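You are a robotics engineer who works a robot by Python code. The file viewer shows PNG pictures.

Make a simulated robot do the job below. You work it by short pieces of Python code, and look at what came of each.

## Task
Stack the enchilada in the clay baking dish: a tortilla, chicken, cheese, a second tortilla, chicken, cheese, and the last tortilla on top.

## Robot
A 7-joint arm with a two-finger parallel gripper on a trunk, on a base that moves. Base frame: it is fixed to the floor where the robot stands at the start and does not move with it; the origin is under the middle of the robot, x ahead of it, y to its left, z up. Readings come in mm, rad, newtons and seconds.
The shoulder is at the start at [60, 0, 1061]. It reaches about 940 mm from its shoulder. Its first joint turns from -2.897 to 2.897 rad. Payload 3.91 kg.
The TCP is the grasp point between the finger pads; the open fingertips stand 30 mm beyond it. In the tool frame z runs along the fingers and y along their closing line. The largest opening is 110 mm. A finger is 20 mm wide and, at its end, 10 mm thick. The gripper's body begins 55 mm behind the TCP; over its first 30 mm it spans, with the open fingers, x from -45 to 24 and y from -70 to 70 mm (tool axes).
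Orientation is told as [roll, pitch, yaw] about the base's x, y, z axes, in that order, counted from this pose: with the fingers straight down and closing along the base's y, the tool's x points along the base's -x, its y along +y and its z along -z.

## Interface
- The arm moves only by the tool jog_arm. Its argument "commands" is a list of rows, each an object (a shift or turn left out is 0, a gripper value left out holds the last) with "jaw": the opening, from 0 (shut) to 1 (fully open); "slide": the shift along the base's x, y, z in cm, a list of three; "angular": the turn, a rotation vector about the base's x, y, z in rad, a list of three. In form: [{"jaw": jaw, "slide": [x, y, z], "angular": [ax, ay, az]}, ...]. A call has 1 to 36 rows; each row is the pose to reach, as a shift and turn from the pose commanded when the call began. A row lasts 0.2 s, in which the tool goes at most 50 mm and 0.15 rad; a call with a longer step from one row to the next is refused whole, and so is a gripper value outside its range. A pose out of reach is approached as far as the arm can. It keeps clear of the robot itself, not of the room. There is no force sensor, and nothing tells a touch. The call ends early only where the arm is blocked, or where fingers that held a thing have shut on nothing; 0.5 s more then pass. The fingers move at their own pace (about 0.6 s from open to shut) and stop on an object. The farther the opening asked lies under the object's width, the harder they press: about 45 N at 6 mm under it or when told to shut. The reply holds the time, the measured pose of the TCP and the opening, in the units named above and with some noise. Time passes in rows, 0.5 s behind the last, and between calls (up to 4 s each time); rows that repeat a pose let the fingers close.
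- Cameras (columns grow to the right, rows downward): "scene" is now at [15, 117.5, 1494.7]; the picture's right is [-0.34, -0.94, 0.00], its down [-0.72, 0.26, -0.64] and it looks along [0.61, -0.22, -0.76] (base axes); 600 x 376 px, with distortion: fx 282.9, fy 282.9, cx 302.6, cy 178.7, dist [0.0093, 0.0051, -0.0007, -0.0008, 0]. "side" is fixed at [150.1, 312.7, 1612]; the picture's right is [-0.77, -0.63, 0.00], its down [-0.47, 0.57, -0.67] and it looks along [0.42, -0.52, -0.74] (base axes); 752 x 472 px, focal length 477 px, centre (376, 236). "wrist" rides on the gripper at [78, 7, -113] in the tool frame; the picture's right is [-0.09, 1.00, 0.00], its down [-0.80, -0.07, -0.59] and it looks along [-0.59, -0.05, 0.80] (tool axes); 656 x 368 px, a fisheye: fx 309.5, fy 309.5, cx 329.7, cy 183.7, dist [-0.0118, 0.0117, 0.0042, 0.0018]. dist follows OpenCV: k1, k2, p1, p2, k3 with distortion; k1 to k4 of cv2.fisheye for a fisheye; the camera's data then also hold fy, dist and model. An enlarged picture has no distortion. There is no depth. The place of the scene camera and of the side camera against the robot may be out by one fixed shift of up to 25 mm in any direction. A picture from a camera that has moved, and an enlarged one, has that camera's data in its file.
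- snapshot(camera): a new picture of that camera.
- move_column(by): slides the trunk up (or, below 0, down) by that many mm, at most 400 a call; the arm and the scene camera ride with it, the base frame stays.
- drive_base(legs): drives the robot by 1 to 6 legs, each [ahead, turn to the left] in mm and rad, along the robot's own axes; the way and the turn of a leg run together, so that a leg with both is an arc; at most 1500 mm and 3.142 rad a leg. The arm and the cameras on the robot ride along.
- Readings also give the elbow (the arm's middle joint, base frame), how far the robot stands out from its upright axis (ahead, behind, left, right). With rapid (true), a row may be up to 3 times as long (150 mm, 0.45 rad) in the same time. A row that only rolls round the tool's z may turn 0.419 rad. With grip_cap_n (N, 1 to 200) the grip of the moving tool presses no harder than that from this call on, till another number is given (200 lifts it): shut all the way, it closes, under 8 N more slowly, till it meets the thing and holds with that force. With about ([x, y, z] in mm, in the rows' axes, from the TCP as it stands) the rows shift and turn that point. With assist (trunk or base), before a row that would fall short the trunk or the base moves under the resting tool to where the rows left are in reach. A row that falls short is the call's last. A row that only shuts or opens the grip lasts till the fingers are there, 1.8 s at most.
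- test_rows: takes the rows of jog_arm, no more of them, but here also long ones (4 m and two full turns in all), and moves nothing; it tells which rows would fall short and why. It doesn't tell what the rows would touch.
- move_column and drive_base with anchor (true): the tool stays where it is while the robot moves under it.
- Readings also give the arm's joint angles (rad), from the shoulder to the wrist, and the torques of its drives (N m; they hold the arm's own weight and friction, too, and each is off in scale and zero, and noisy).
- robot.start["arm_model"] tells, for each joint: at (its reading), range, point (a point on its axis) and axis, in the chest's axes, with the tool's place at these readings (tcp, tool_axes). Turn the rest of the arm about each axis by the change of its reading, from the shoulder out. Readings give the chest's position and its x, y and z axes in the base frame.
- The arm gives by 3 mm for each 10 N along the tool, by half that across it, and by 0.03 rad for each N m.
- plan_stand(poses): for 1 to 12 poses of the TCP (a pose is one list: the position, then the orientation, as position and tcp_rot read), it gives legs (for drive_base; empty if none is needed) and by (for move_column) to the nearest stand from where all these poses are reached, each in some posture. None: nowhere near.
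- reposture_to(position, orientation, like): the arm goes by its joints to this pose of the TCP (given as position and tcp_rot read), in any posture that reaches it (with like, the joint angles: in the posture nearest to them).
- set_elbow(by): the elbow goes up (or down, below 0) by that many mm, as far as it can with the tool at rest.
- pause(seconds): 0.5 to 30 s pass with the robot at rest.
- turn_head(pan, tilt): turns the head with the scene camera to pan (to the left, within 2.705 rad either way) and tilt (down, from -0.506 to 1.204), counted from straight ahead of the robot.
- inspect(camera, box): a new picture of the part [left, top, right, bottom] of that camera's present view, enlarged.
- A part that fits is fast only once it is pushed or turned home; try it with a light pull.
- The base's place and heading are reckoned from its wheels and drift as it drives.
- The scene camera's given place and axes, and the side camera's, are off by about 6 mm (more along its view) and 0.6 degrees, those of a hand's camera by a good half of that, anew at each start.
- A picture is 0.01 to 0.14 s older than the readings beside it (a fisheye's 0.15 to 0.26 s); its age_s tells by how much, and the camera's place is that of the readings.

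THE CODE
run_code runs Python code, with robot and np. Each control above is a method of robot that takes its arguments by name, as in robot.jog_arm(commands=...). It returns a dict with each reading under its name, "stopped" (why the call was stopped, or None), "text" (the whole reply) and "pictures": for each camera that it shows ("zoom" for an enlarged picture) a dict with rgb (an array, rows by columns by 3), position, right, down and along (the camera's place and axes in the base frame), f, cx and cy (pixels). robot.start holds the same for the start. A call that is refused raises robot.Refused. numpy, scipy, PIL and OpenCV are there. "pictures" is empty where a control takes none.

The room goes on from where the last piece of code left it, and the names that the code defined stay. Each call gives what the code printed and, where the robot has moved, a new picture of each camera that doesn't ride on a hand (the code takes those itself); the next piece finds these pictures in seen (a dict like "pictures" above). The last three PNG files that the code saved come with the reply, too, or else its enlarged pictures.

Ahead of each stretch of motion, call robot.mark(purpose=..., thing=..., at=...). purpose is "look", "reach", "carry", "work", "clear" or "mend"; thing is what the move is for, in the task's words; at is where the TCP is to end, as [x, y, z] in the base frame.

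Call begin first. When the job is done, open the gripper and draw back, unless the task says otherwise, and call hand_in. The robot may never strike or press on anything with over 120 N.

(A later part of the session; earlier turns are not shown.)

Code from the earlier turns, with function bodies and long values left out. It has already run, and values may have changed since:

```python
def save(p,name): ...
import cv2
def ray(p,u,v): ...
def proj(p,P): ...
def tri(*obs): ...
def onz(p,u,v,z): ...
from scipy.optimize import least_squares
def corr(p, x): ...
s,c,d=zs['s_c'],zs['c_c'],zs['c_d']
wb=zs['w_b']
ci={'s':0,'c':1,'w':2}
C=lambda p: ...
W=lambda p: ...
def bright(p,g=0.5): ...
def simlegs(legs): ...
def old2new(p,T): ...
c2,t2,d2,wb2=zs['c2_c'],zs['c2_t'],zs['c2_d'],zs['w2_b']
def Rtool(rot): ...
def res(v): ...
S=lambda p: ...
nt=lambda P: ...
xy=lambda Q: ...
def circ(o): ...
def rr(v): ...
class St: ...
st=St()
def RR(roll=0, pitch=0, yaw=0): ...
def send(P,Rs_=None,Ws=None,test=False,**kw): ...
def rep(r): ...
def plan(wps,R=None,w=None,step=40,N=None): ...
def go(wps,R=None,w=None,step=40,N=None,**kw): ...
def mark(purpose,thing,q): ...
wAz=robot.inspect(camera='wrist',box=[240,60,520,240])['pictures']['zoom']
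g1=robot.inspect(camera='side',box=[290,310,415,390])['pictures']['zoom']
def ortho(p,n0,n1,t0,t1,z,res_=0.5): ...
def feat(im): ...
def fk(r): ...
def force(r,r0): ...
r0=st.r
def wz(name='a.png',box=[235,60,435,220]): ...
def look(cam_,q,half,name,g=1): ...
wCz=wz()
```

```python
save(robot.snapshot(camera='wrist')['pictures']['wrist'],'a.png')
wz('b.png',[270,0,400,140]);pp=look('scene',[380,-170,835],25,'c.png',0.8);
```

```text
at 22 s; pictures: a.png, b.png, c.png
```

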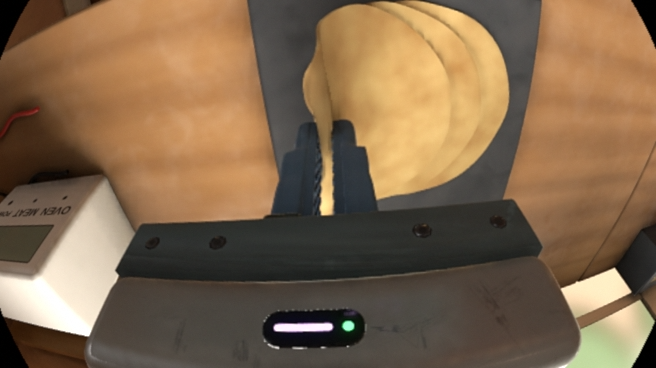

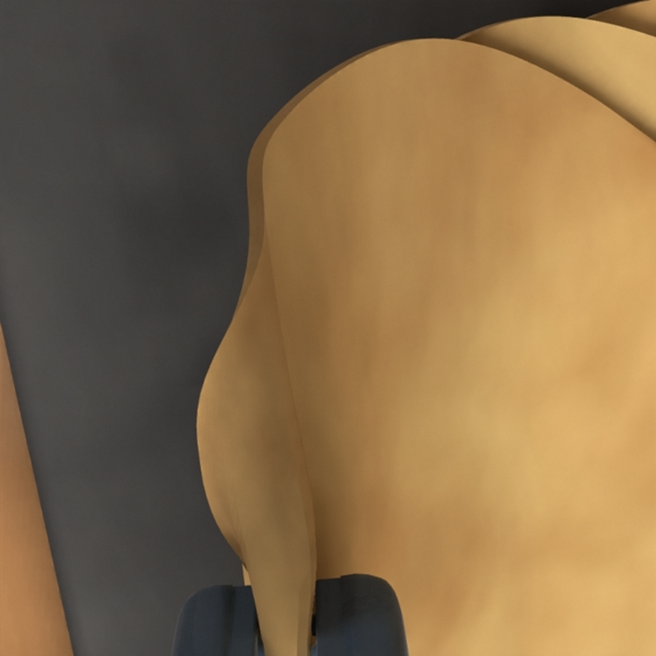

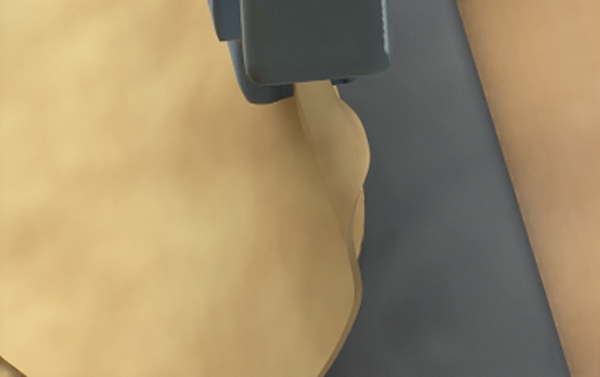

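```python
def tipose(n_,ti,zi,w_,ph):
    zi=zi+max(0,-ph)*8
    return np.array([n_,ti-(w_/2*np.cos(ph)+30*np.sin(ph)),zi-(w_/2*np.sin(ph)-30*np.cos(ph))])
def tiprows(L,**kw):
    # rows: n, ti, zi, w(actual), roll, w(cmd)
    return send([tipose(*l[:5]) for l in L],[RR(roll=l[4]) for l in L],[l[5] if len(l)>5 else l[3]+1 for l in L],**kw)
mark('mend','tortilla',tipose(402,-171,815.2,24,-0.2))
tiprows([(402,-170,840,6,0.02,0),(402,-171,825,6,-0.04,0),(402,-171,817,6,-0.1,0),(402,-171,815.2,6,-0.12,0),(402,-171,815.2,13,-0.16),(402,-171,815.2,19,-0.2),(402,-171,815.2,24,-0.2)])
print(force(st.r,r0))
wz('a.png',[235,20,435,200]);look('side',[403,-140,825],75,'b.png');look('scene',[403,-150,825],55,'c.png');
```

```text
cmd [ 402.  -176.8  848.6] meas [ 402.9 -177.3  851.2] rot [-0.194, -0.004, -0.0] w 24.8 stop None tq [0.69, -13.6, -0.37, -1.71, 0.0, 0.46, -0.09] chest 1060.2
3.5932304042220378
at 24 s; pictures: scene, side, a.png, b.png, c.png
```

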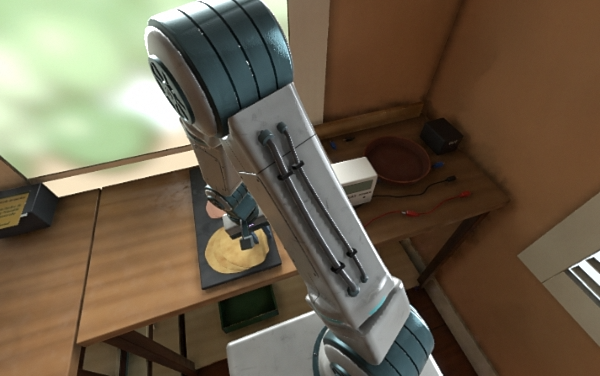

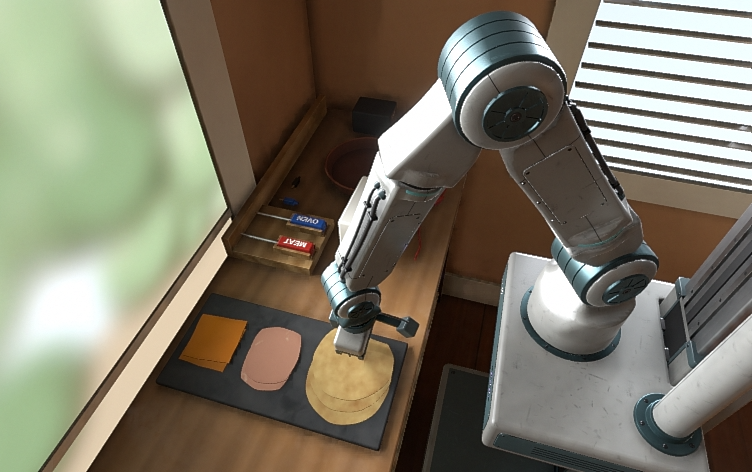

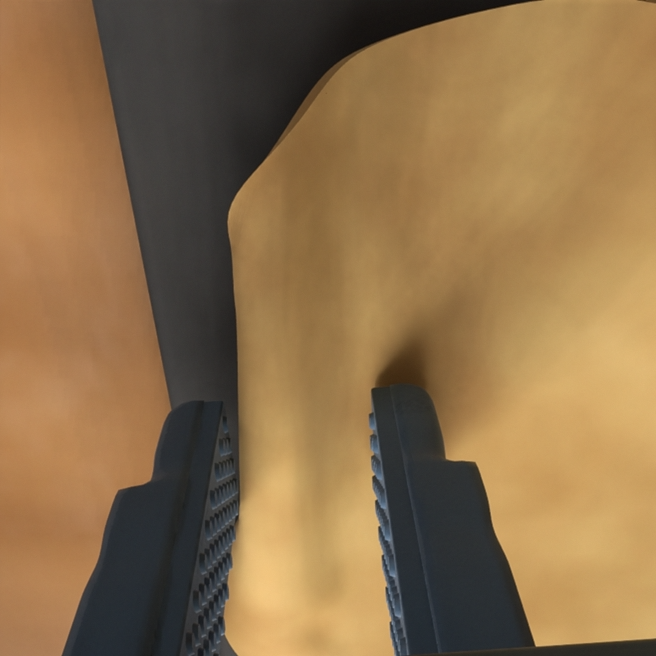

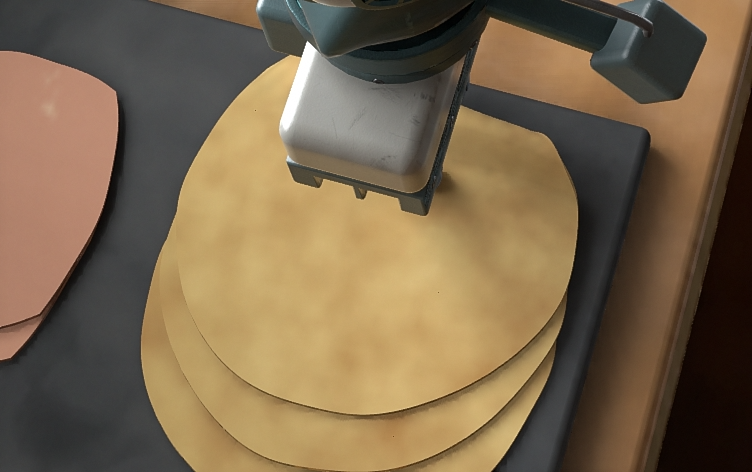

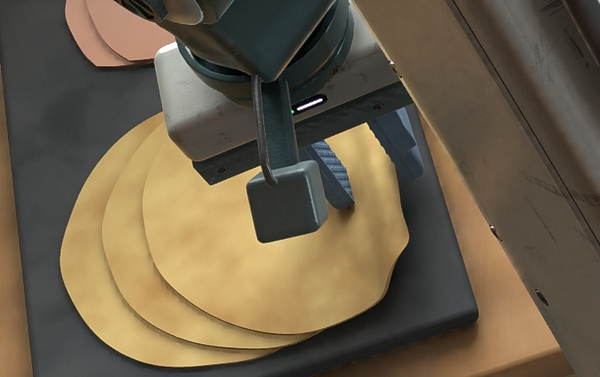

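```python
pp=look('scene',[403,-150,825],55,'c.png')
for L_,z in (([(142,205),(150,250),(190,300),(270,334),(155,152)],823),([(102,225),(115,175),(115,275),(165,325),(250,349)],821),([(60,260),(80,185),(120,135),(80,315),(140,360),(200,367)],818)):
    o=np.array([nt(onz(pp,u,v,z)) for u,v in L_]);so=least_squares(lambda v:np.linalg.norm(o[:,:2]-v,axis=1)-70.5,[403,-130]);print(so.x,o[:,1].max())
wz('a.png',[270,10,380,130]);save(robot.snapshot(camera='wrist')['pictures']['wrist'],'b.png');pp=look('scene',[385,-180,825],25,'c.png',0.8);
```

```text
[ 408.1 -145.8] -76.5340779529175
[ 407.5 -127.4] -56.905958258186
[ 405.8 -106.3] -35.55187968276596
at 24 s; pictures: a.png, b.png, c.png
```

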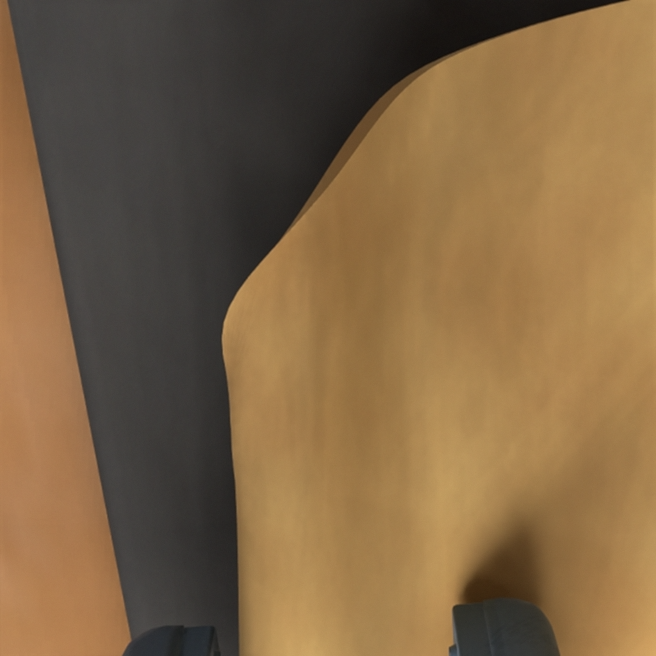

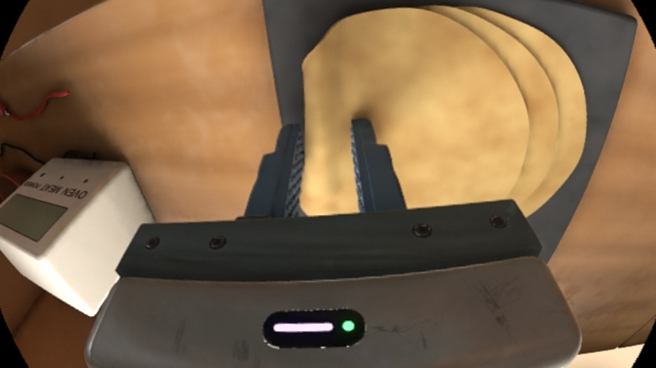

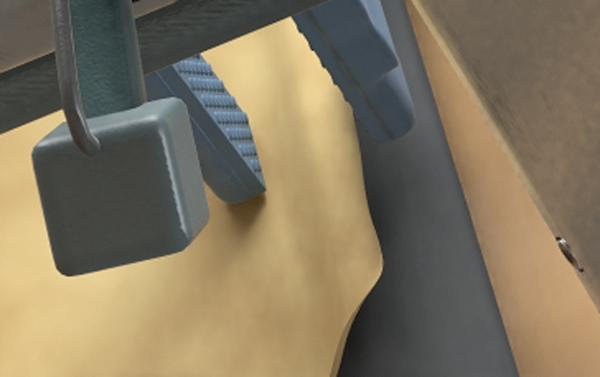

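```python
tiprows([(402,-171,815.4,29,-0.21),(402,-171,815.4,34,-0.22)])
print(force(st.r,r0))
wz('a.png',[235,20,435,200]);look('side',[403,-140,825],75,'b.png');look('scene',[385,-180,825],30,'c.png',0.8);
```

```text
cmd [ 402.  -181.   850.1] meas [ 402.6 -179.9  852.1] rot [-0.211, 0.003, -0.001] w 34.9 stop None tq [0.33, -13.02, -0.8, -2.42, -0.14, 0.56, -0.06] chest 1060.1
4.1813640303390756
at 25 s; pictures: scene, side, a.png, b.png, c.png
```

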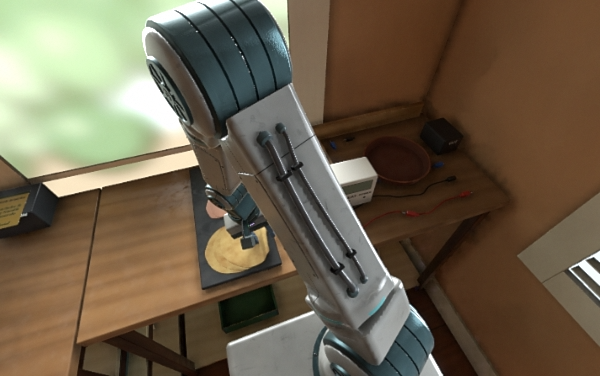

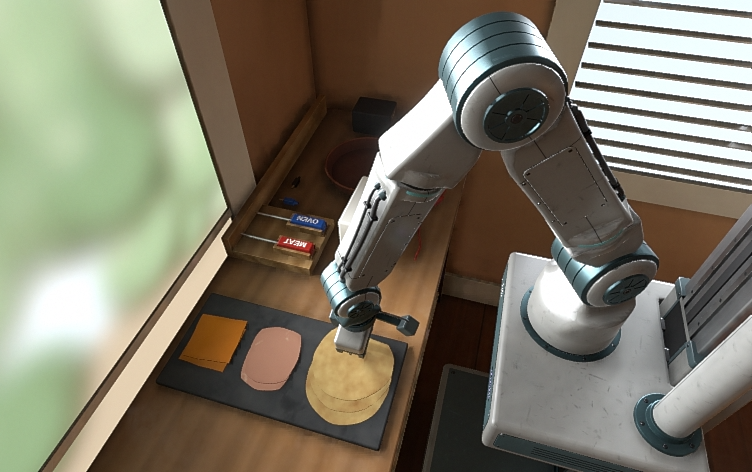

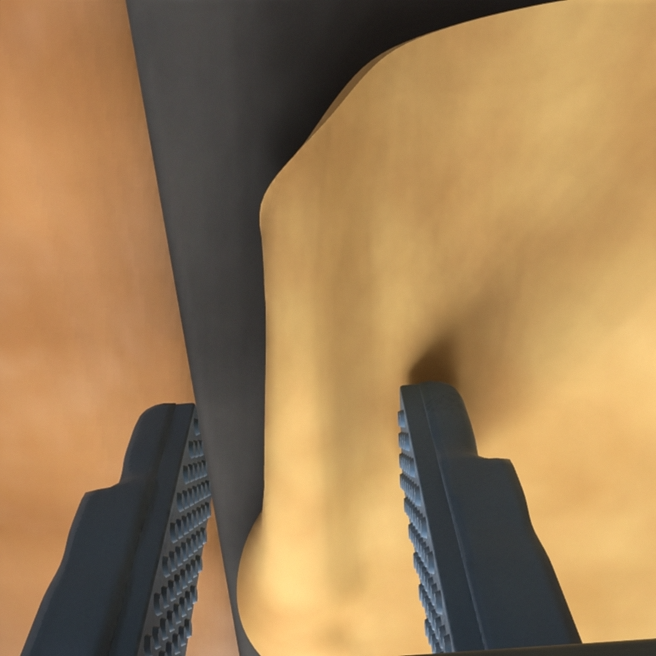

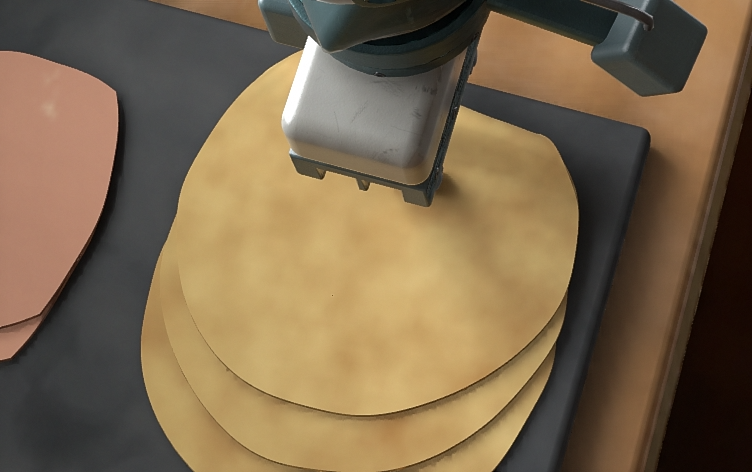

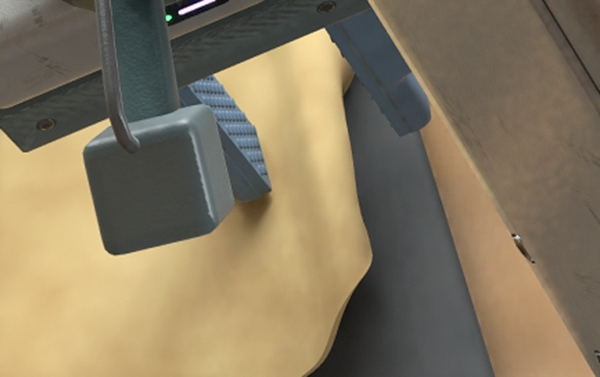

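```python
pw=W(wz('a.png',[235,20,435,200]));ps=look('side',[403,-140,825],75,'b.png');pc=look('scene',[385,-180,825],30,'c.png',0.8)
X,e=tri((pw,262,205),(ps,543,134),(pc,371,260));print(nt(X),e)
X,e=tri((pw,400,387),(pc,271,191));print('tip',nt(X),e)
for z in (815,820,825,830,835):
    print(z,[nt(onz(pw,u,v,z))[:2] for u,v in[(265,300),(263,490)]],[nt(onz(pc,u,v,z))[:2] for u,v in[(357,195),(345,110)]],[nt(onz(ps,u,v,z))[:2] for u,v in[(510,124),(470,111)]])
```

```text
[ 358.1 -190.   832.5] [2.3, 1.3, 1.0]
tip [ 398.3 -171.6  808.2] [0.1, 0.1]
815 [array([ 379. , -194.2]), array([ 418.1, -199.3])] [array([ 385.8, -192.7]), array([ 411.3, -196. ])] [array([ 372.7, -201.5]), array([ 388.3, -202.7])]
820 [array([ 377.3, -192.7]), array([ 415. , -197.7])] [array([ 383.1, -192.5]), array([ 408.5, -195.8])] [array([ 371.9, -198.8]), array([ 387.5, -199.9])]
825 [array([ 375.5, -191.2]), array([ 411.9, -196. ])] [array([ 380.4, -192.4]), array([ 405.6, -195.6])] [array([ 371.2, -196.1]), array([ 386.7, -197.2])]
830 [array([ 373.8, -189.8]), array([ 408.9, -194.4])] [array([ 377.7, -192.2]), array([ 402.7, -195.4])] [array([ 370.5, -193.4]), array([ 385.8, -194.5])]
835 [array([ 372. , -188.3]), array([ 405.8, -192.7])] [array([ 375., -192.]), array([ 399.8, -195.2])] [array([ 369.8, -190.7]), array([ 385. , -191.7])]
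at 25 s; pictures: a.png, b.png, c.png
```

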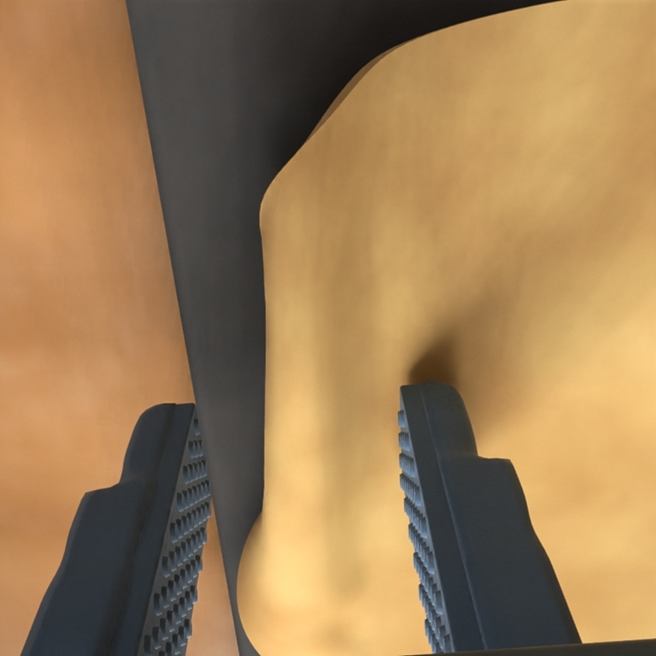

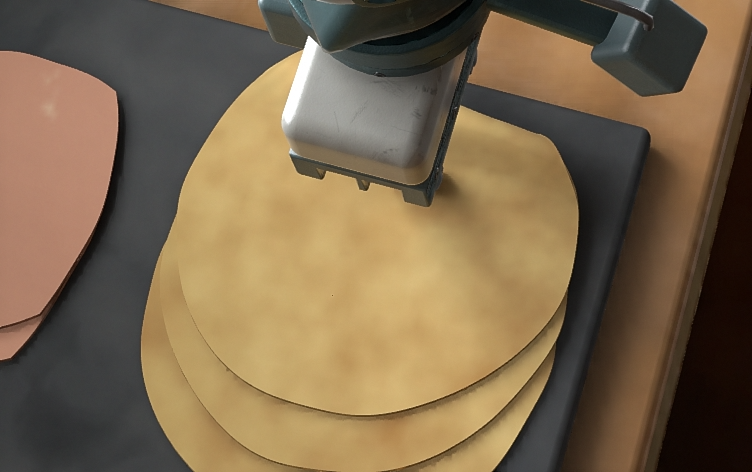

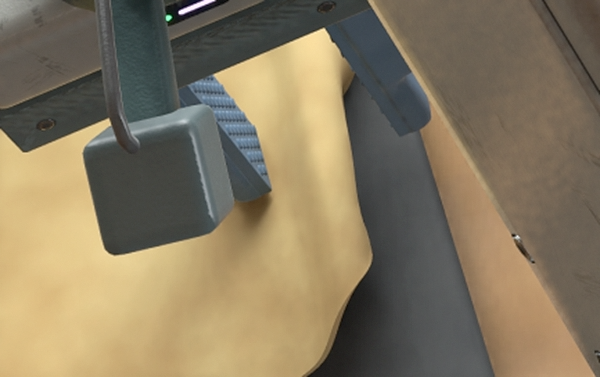

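```python
mark('mend','tortilla',tipose(402,-160,862,13,0.45))
tiprows([(402,-171,815.5,25,-0.12),(402,-171,815.8,14,-0.04),(402,-171,816.5,6,0,0),(402,-171,816.5,6,0,0),(402,-171,816.5,6,0,0),(402,-169,826,6,0.12,0),(402,-165,840,6,0.25,0),(402,-162,853,6,0.37,0),(402,-160,862,6,0.45,0)])
wz('a.png',[235,20,435,200])
send([st.p,st.p],None,[13,13])
wz('b.png',[235,20,435,200]);look('scene',[403,-140,835],55,'c.png');
```

```text
cmd [ 402.  -175.8  887.7] meas [ 402.  -176.3  888.3] rot [0.452, -0.0, -0.003] w 0.0 stop None tq [0.12, -12.71, 3.27, -3.1, 0.11, 0.07, 0.0] chest 1060.1
cmd [ 402.  -175.8  887.7] meas [ 401.5 -176.2  888.1] rot [0.452, -0.0, -0.003] w 12.9 stop None tq [-0.09, -12.52, 3.55, -3.39, 0.18, 0.15, -0.01] chest 1060.1
at 28 s; pictures: scene, side, a.png, b.png, c.png
```

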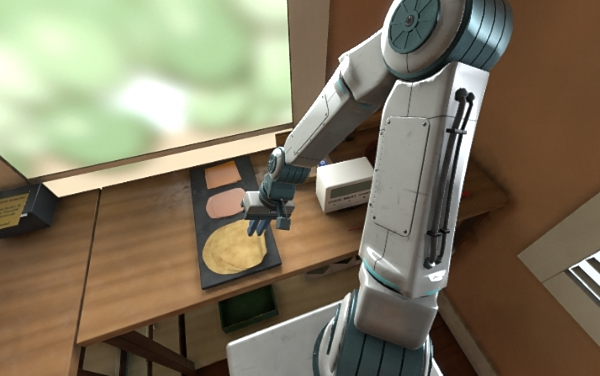

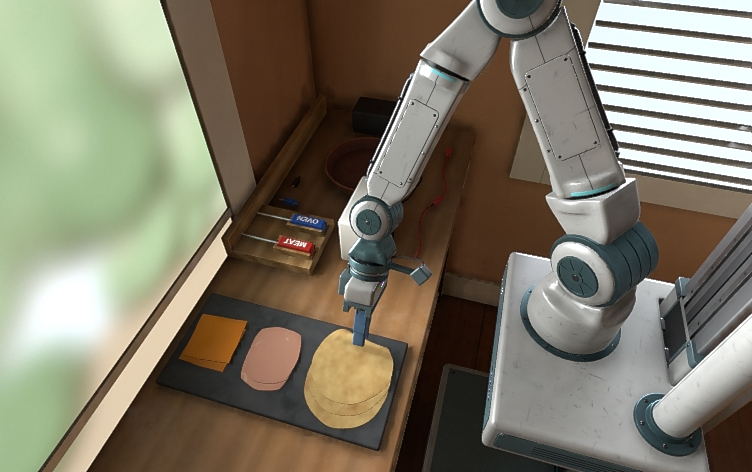

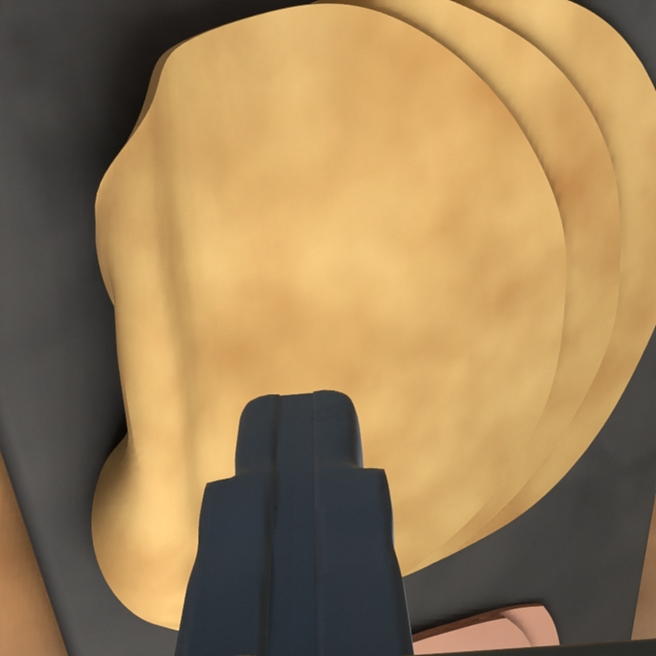

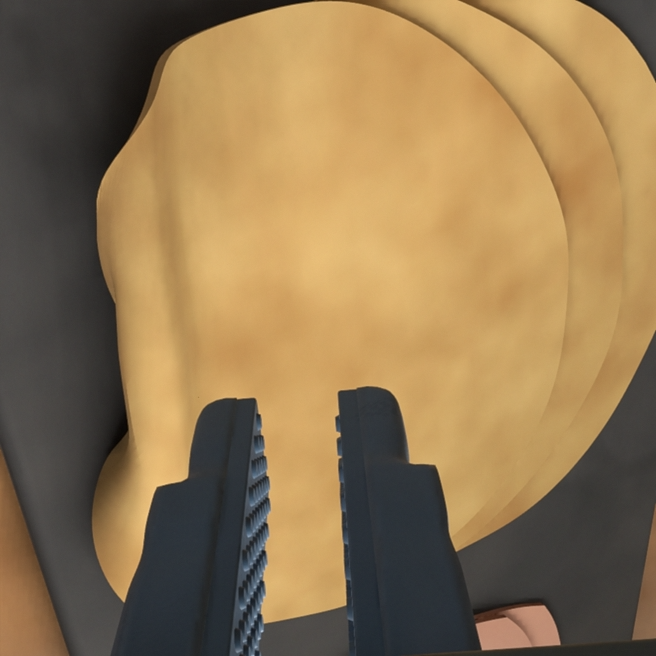

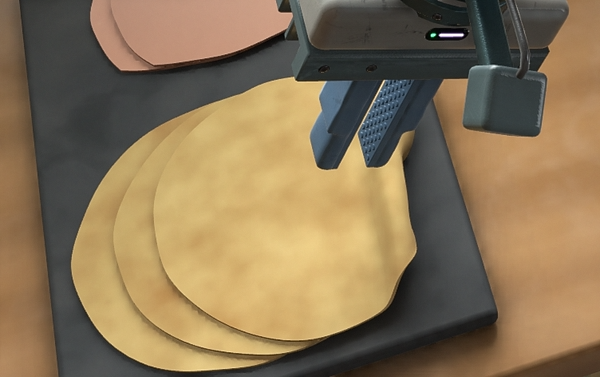

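```python
pw2=W(wz('a.png',[240,10,360,190]));ps2=look('side',[403,-140,825],65,'b.png');pc2=look('scene',[385,-165,825],32,'c.png',0.8)
wD=robot.snapshot(camera='wrist')['pictures']['wrist']
```

```text
at 28 s; pictures: a.png, b.png, c.png
```

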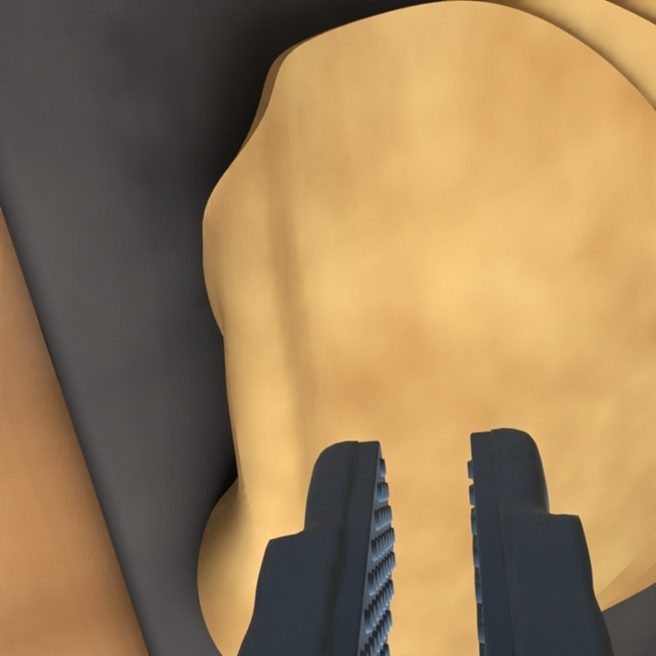

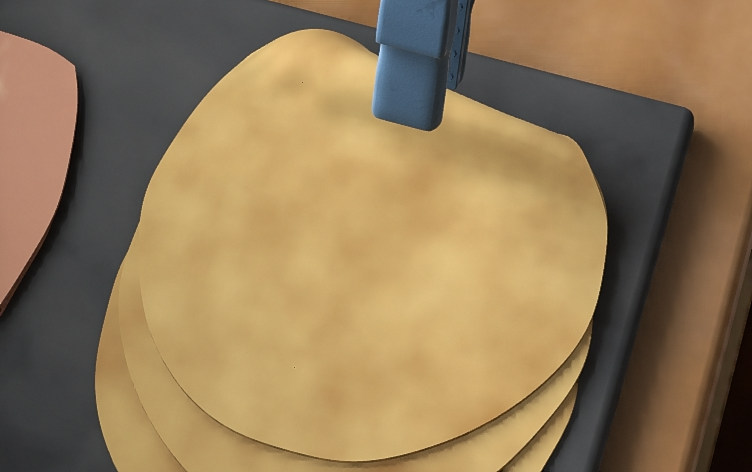

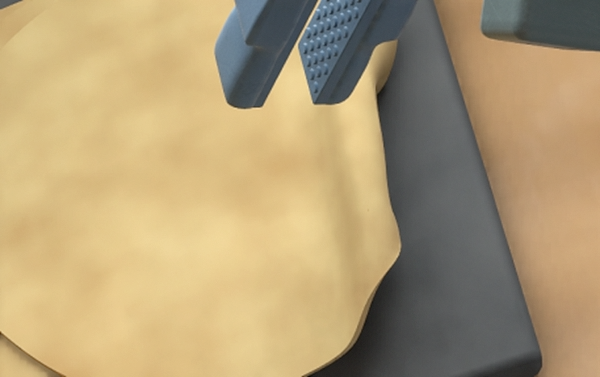

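```python
def TP(q,roll,loc):
    return xy(q)+RR(roll=roll).as_matrix()@np.diag([-1,1,-1.])@np.array(loc,float)
# observations on already corrected pictures; solve an additional correction per camera
qa=([402.5,-176.2,888.0],0.452);qb=([402.6,-180.5,851.8],-0.211)
def wtool(p,loc):
    # tool point in world for a wrist picture, from its nominal pose
    return loc
Rn_=np.array([[-0.0886,0.9961,0.0003],[-0.8008,-0.071,-0.5946],[-0.5923,-0.0529,0.804]]).T
nom={'position':np.array([78.3,7.,-113.]),'right':Rn_[:,0],'down':Rn_[:,1],'along':Rn_[:,2]}
def intool(p):
    q=dict(p);q.update(nom);return W(q)
kn=[('w',intool(wAz),[10,-27.55,30],75,298),('w',intool(wAz),[10,27.55,30],297,279),('w',intool(wAz),[-10,-27.55,30],89,362),
('w',intool(wCz),[10,-24.6,30],147,300),('w',intool(wCz),[10,24.6,30],446,274),('w',intool(wCz),[-10,-24.6,30],167,396),('w',intool(pw2),[10,-6.45,30],379,441),('w',intool(pw2),[10,6.45,30],471,432),
('w',intool(wb),[-10,55.1,30],8,364),('w',intool(wb),[10,55.1,30],19,279),
('c',pc2,TP(*qa,[10,6.45,30]),261,107),('c',pc2,TP(*qa,[10,-6.45,30]),315,104),('c',pc,TP(*qb,[10,17.45,30]),271,191),('c',pc,TP(*qb,[10,-17.45,30]),399,135),
('s',ps2,TP(*qa,[0,15.5,29]),404,125),('s',S(g1),TP([403.8,-176,862.8],.062,[0,34,29]),398,292.5)]
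fr=[[('w',W(wAz),226,449),('s',S(s),665,151),('c',C(c2),397,293),('w',W(wb2),327,527)],
[('w',W(wAz),449,428),('s',S(s),562,417),('c',C(c2),204,356),('w',W(wb2),506,509)],
[('s',S(s),589,374),('c',C(c2),237,350),('w',W(wb2),481,505)],
[('s',S(s),277,331),('c',C(c2),183,205),('w',W(wb2),429,636)],
[('s',S(s),180,44),('c',C(c2),319,55)],[('s',S(s),400,80),('c',C(c2),359,153)],[('s',S(s),310,288),('c',C(c2),213,198)],[('s',S(s),82,248),('c',C(c2),180,98)],[('s',S(s),60,266),('c',C(c2),168,99)],[('s',S(s),391,121),('c',C(c2),335,166)],
[('w',pw2,205,210),('s',ps2,571,136),('c',pc2,400,248)]]
def res3(v):
    cm=v[:18].reshape(3,6);X=v[18:].reshape(-1,3);r=list((cm/np.array([[6,6,8,.006,.006,.006],[4,4,8,.005,.005,.005],[2.5,2.5,3,.005,.005,.004]])).ravel())
    def e(k,p,P,u,vv,sig):
        q=corr(p,cm[ci[k]]);r.extend((proj(q,P)[0]-[u,vv])/p['f']*np.linalg.norm(P-q['position'])/sig)
    for k,p,P,u,vv in kn:e(k,p,np.array(P,float),u,vv,0.4 if k=='w' else 0.8)
    for ob,P in zip(fr,X):
        for k,p,u,vv in ob:e(k,p,P,u,vv,1.0 if k=='w' else 0.5)
    return np.array(r)
so3=least_squares(res3,np.r_[np.zeros(18),np.array([tri(*[o[1:] for o in ob])[0] for ob in fr]).ravel()],x_scale='jac')
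cm=so3.x[:18].reshape(3,6).copy();print(np.round(cm,4).tolist(),so3.cost,so3.fun[18:50]);print(nt(so3.x[18:].reshape(-1,3)))
S0,C0,W0=S,C,W
```

```text
[[-1.6607, 1.5745, -1.8643, -0.0026, -0.0043, -0.0014], [-0.8374, -0.1574, -0.1546, -0.001, -0.0023, 0.0011], [1.5462, -2.5288, 2.7585, -0.0034, -0.0015, 0.0014]] 31.71335972589347 [ 0.1 -1.  -1.4 -0.7  0.8  1.3  0.6 -1.2 -0.7 -0.7  1.3  1.5  1.5 -1.2
 -2.5 -0.4  0.2  2.9  0.6 -1.1  1.  -0.5 -1.8 -0.3  1.2 -0.4 -0.5  1.
 -0.2 -0.4 -0.5 -0.6]
[[ 520.7 -168.   814.1]
 [ 515.2  -62.   814.5]
 [ 512.2  -79.   814.8]
 [ 624.5  -63.5  814.2]
 [ 717.9 -159.7  814.3]
 [ 628.7 -168.1  814.6]
 [ 620.4  -80.9  816.8]
 [ 706.5  -72.1  817.2]
 [ 711.9  -64.6  814. ]
 [ 625.4 -152.5  812.1]
 [ 359.9 -181.8  826.7]]
at 28 s; pictures: none, as the robot has not moved
```

```python
S=lambda p:corr(S0(p),cm[0]);C=lambda p:corr(C0(p),cm[1]);W=lambda p:corr(W0(p),cm[2])
def grid(im,n0,n1,t0,t1,res_,step=10):
    im=np.ascontiguousarray(im).copy();ov=im.copy()
    for a_ in range(int(np.ceil(n0/step)*step),int(n1),step):
        y=int(round((n1-a_)/res_));cv2.line(ov,(0,y),(im.shape[1],y),(0,255,255),1)
    for a_ in range(int(np.ceil(t0/step)*step),int(t1),step):
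        x=int(round((t1-a_)/res_));cv2.line(ov,(x,0),(x,im.shape[0]),(0,255,255),1)
    im=cv2.addWeighted(im,.8,ov,.2,0)
    for a_ in range(int(np.ceil(n0/step/2)*step*2),int(n1),step*2):cv2.putText(im,str(a_),(0,int((n1-a_)/res_)+4),0,.35,(255,255,255))
    for a_ in range(int(np.ceil(t0/step/2)*step*2),int(t1),step*2):cv2.putText(im,str(a_),(int((t1-a_)/res_)-16,10),0,.35,(255,255,255))
    return im
def plan_view(p,n0,n1,t0,t1,z,res_=0.35,g=1):
    return grid((255*(ortho(p,n0,n1,t0,t1,z,res_)/255.)**g).astype(np.uint8),n0,n1,t0,t1,res_)
pw3=W(wz('a.png',[230,0,480,210]));ps3=look('side',[403,-125,825],80,'b.png');pc3=look('scene',[403,-125,825],55,'c.png')
save({'rgb':np.hstack([plan_view(p,325,490,-220,-130,826,.25) for p in (pw3,ps3,pc3)])},'a.png')
save({'rgb':np.hstack([plan_view(p,325,490,-130,-15,817,.3) for p in (pw3,ps3,pc3)])},'b.png')
```

```text
at 28 s; pictures: c.png, a.png, b.png
```

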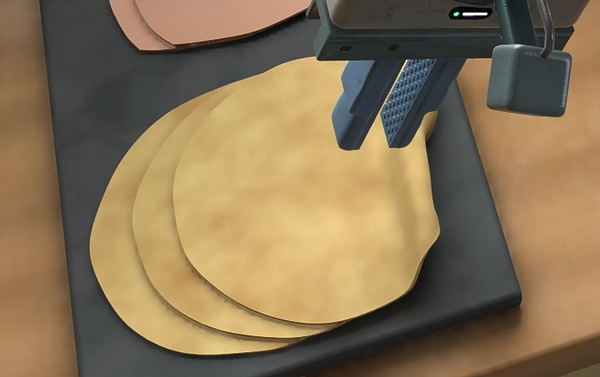

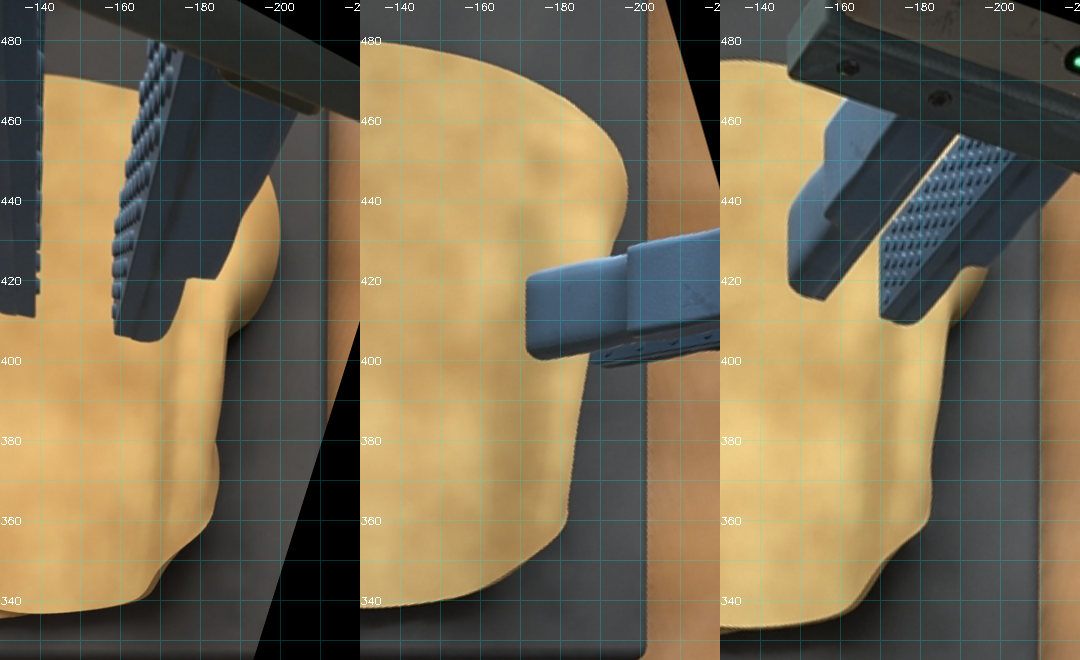

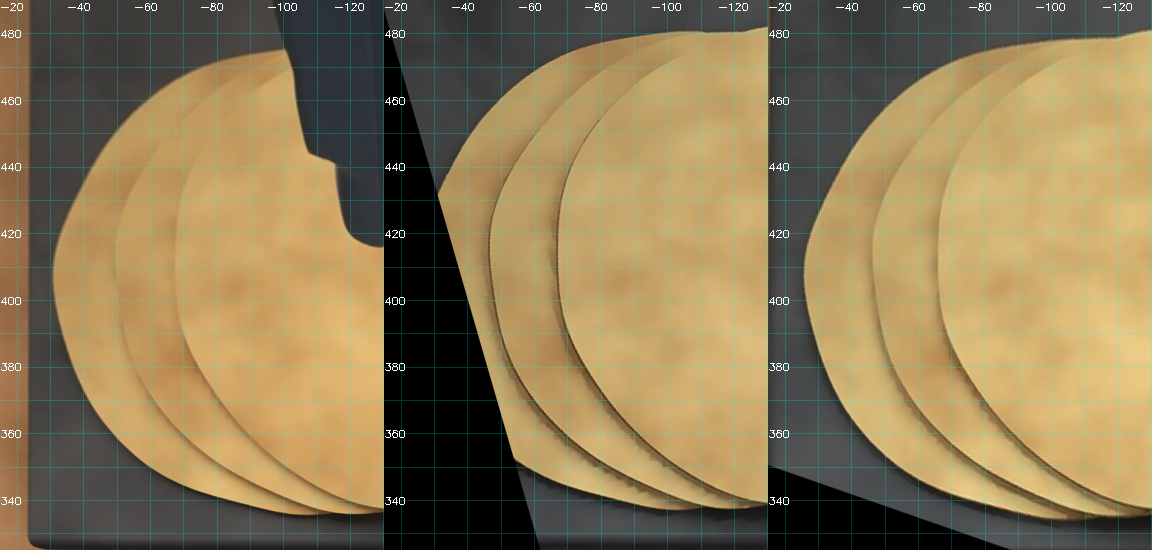

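```python
mark('mend','tortilla',tipose(404,-150,862,6,0.45))
tiprows([(403,-160,852,24,0.35),(404,-160,838,34,0.22),(404,-160,824,36,0.12),(404,-160,817,36,0.09),(404,-160,814.8,36,0.09),(404,-160,814.8,27,0.09),(404,-160,814.8,19,0.05),(404,-160,815,12,0.0),(404,-160,815.5,7,0.0,0)])
send([st.p],None,[0])
wz('a.png',[235,20,435,200])
if st.r['gripper_width']>2:
    tiprows([(404,-159,826,6,0.12,0),(404,-157,840,6,0.25,0),(404,-154,853,6,0.37,0),(404,-152,862,6,0.45,0)])
wz('b.png',[235,20,435,200]);look('scene',[403,-140,835],55,'c.png');
```

```text
cmd [ 404.  -163.5  845.5] meas [ 405.  -165.7  847.4] rot [0.006, -0.005, 0.001] w 13.8 stop None tq [0.42, -14.42, 0.35, -2.62, 0.02, 0.11, -0.05] chest 1060.1
cmd [ 404.  -163.5  845.5] meas [ 405.1 -166.2  847.4] rot [0.006, -0.0, 0.002] w 5.6 stop None tq [0.4, -14.35, 0.56, -2.57, 0.06, 0.14, -0.06] chest 1060.1
cmd [ 404.  -167.8  887.7] meas [ 404.9 -168.5  887.6] rot [0.452, 0.004, 0.001] w 5.6 stop None tq [-0.47, -12.76, 3.72, -3.48, 0.25, 0.08, -0.01] chest 1060.1
at 33 s; pictures: scene, side, a.png, b.png, c.png
```

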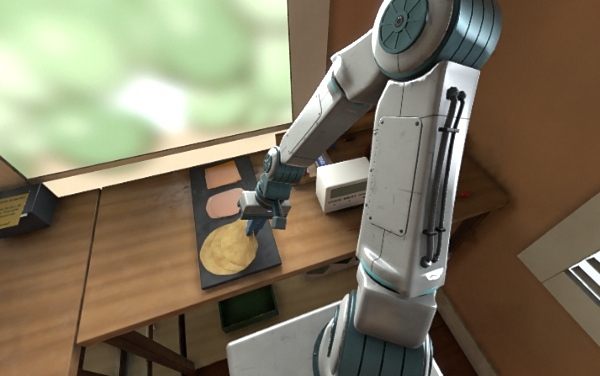

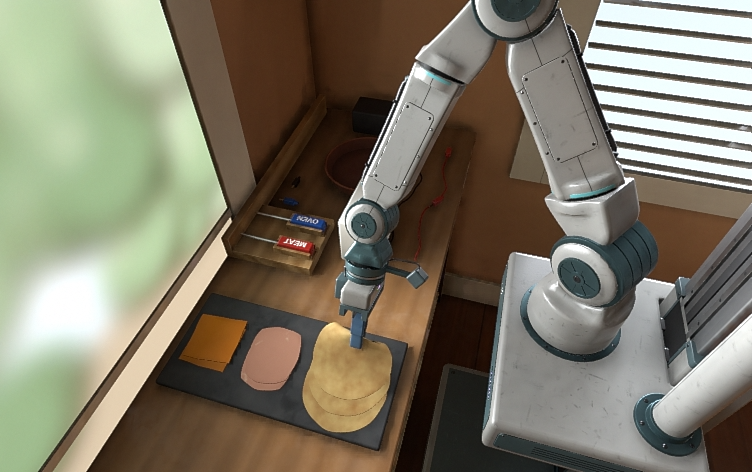

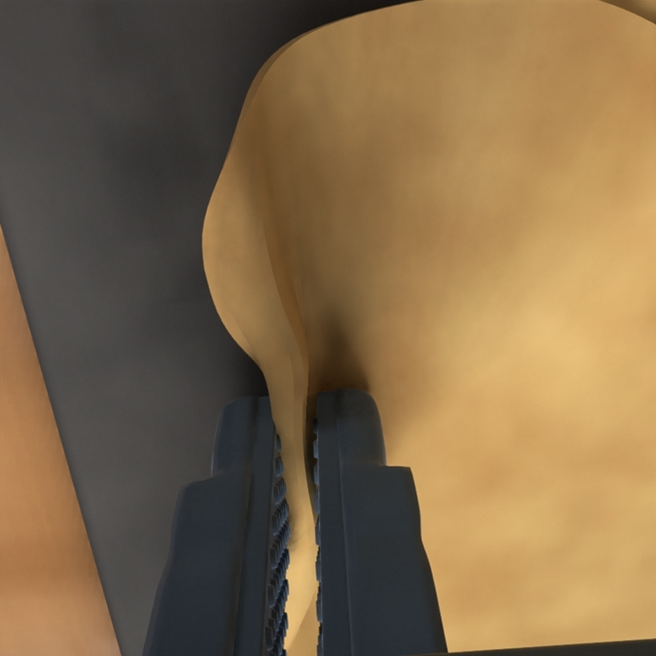

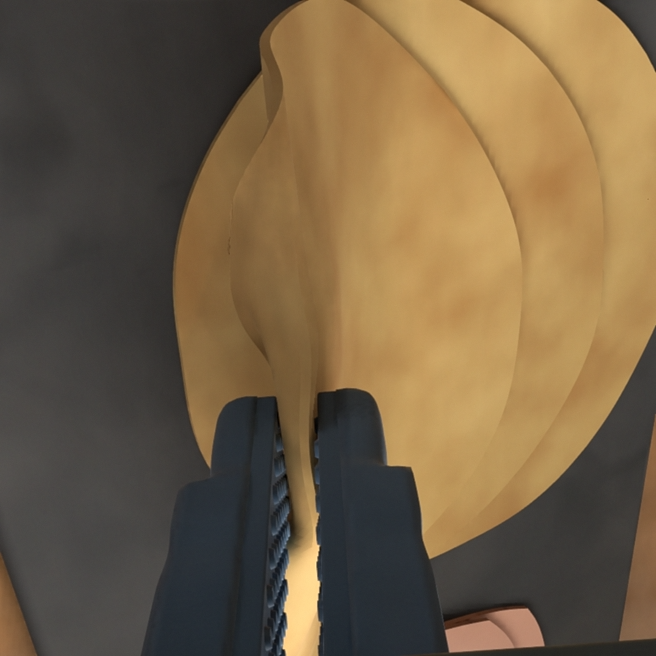

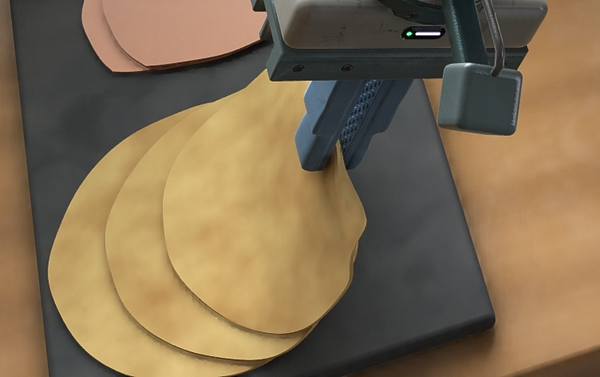

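```python
send([st.p,st.p],None,[13,13])
wz('a.png',[235,20,435,200]);look('side',[403,-130,835],75,'b.png');look('scene',[403,-140,835],55,'c.png');
```

```text
cmd [ 404.  -167.8  887.7] meas [ 404.7 -168.1  887.3] rot [0.45, 0.004, 0.001] w 13.3 stop None tq [-0.23, -12.79, 3.44, -3.53, 0.16, 0.14, -0.01] chest 1060.1
at 34 s; pictures: scene, side, a.png, b.png, c.png
```

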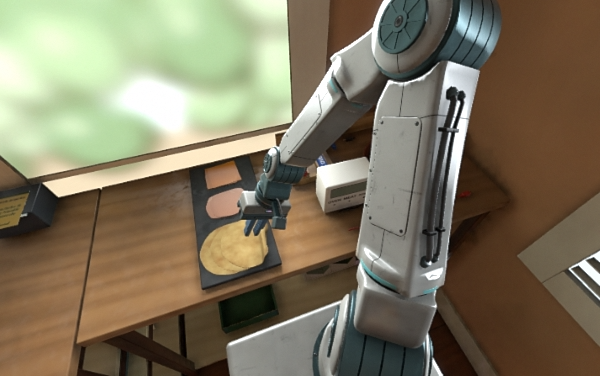

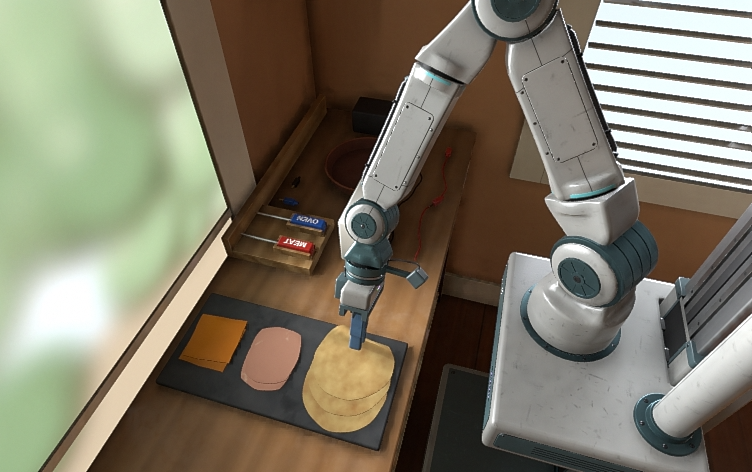

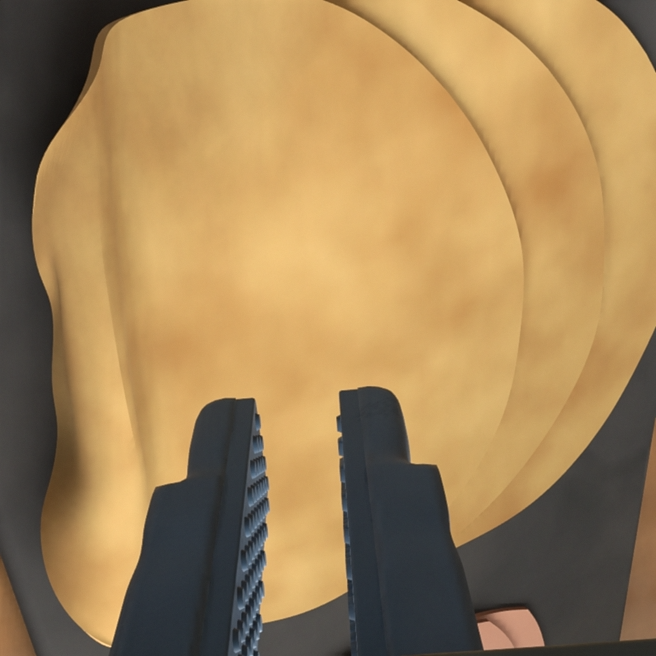

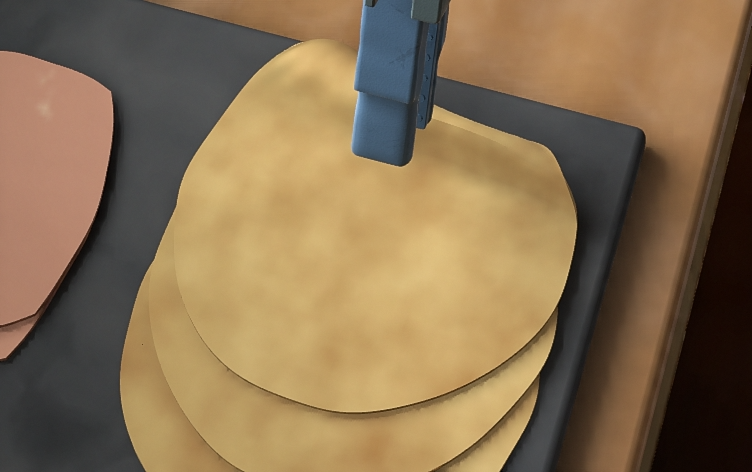

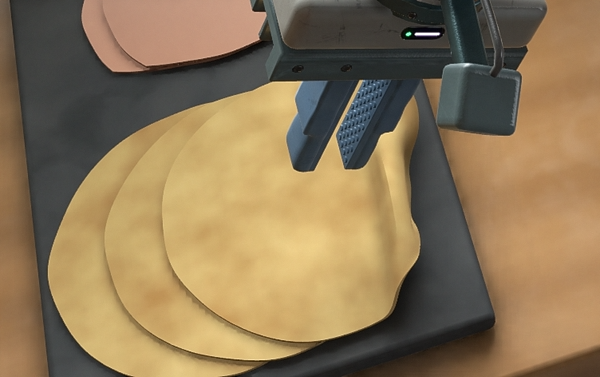

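```python
pw3=W(wz('a.png',[215,0,480,210]));ps3=look('side',[403,-125,825],80,'b.png');pc3=look('scene',[403,-125,825],55,'c.png')
pw4=W(wz('c.png',[220,10,340,200]))
save({'rgb':np.hstack([plan_view(p,325,490,-220,-130,826,.25) for p in (pw3,ps3,pc3)])},'a.png')
save({'rgb':np.hstack([plan_view(p,325,490,-130,-10,814,.3) for p in (pw3,ps3,pc3)])},'b.png')
```

```text
at 34 s; pictures: c.png, a.png, b.png
```

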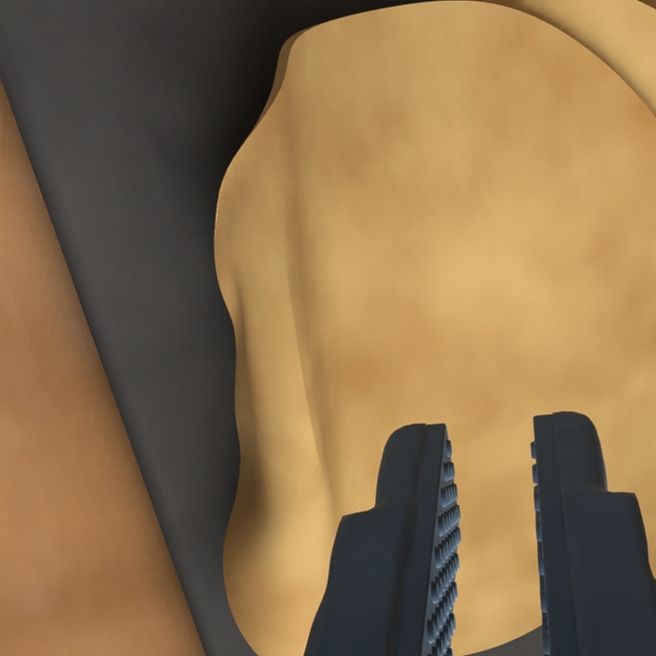

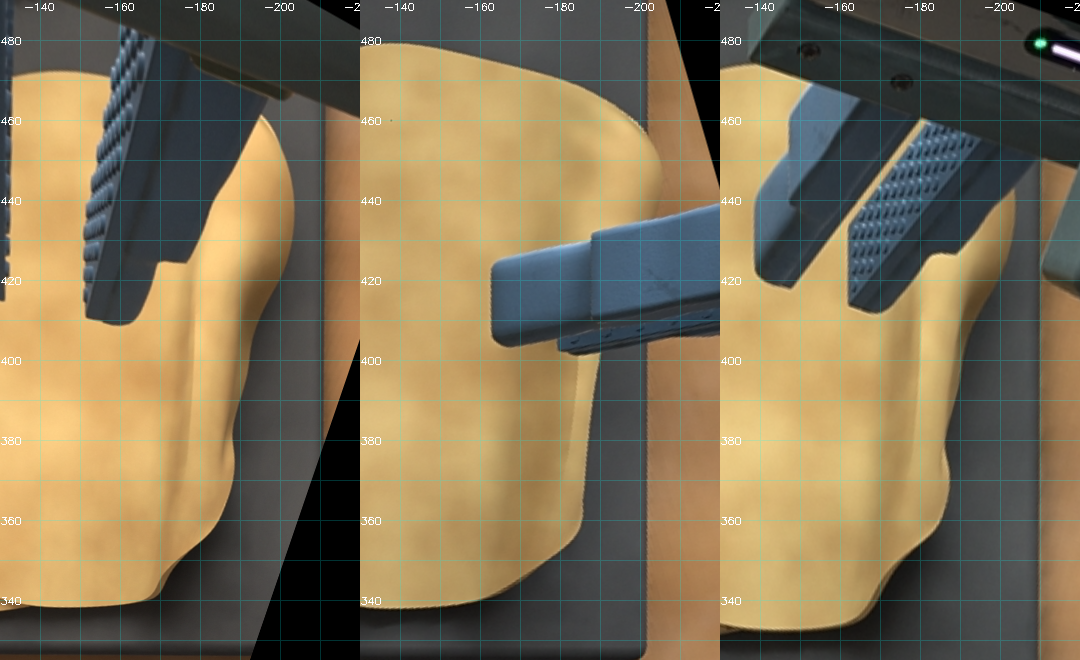

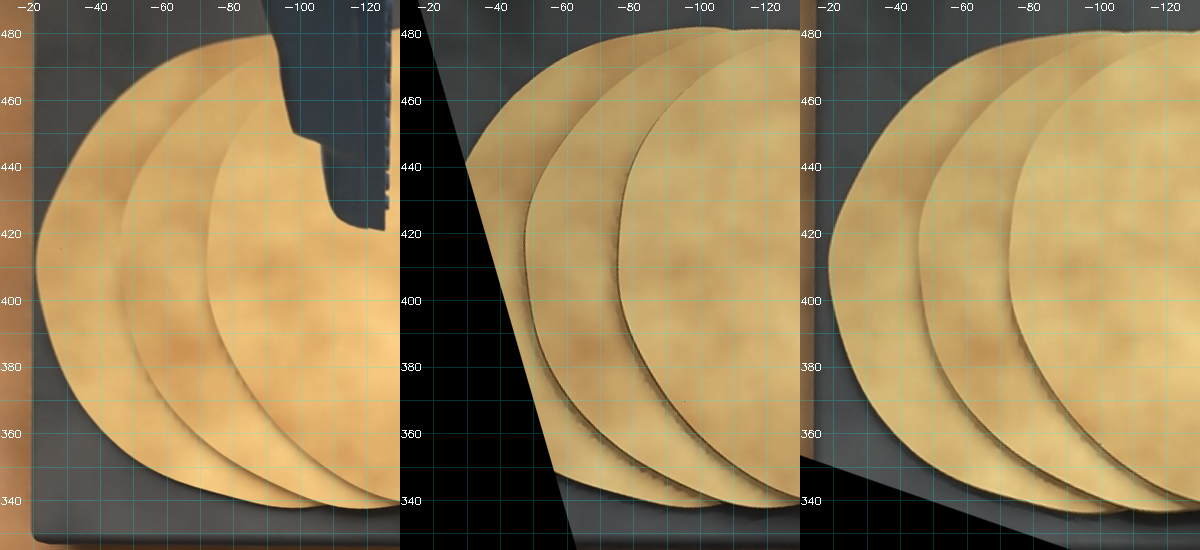

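```python
def contrast(p,name):
    g=np.asarray(p['rgb']).astype(np.float32);m=g[...,0]>120;lo,hi=np.percentile(g[m],[1,99.5],axis=0)
    save({'rgb':np.clip((g-lo)/(hi-lo)*220+30,0,255)},name)
contrast(wz('a.png',[240,50,320,170]),'a.png');contrast(look('side',[385,-178,828],32,'b.png'),'b.png');contrast(look('scene',[390,-178,828],25,'c.png'),'c.png')
```

```text
at 34 s; pictures: a.png, b.png, c.png
```

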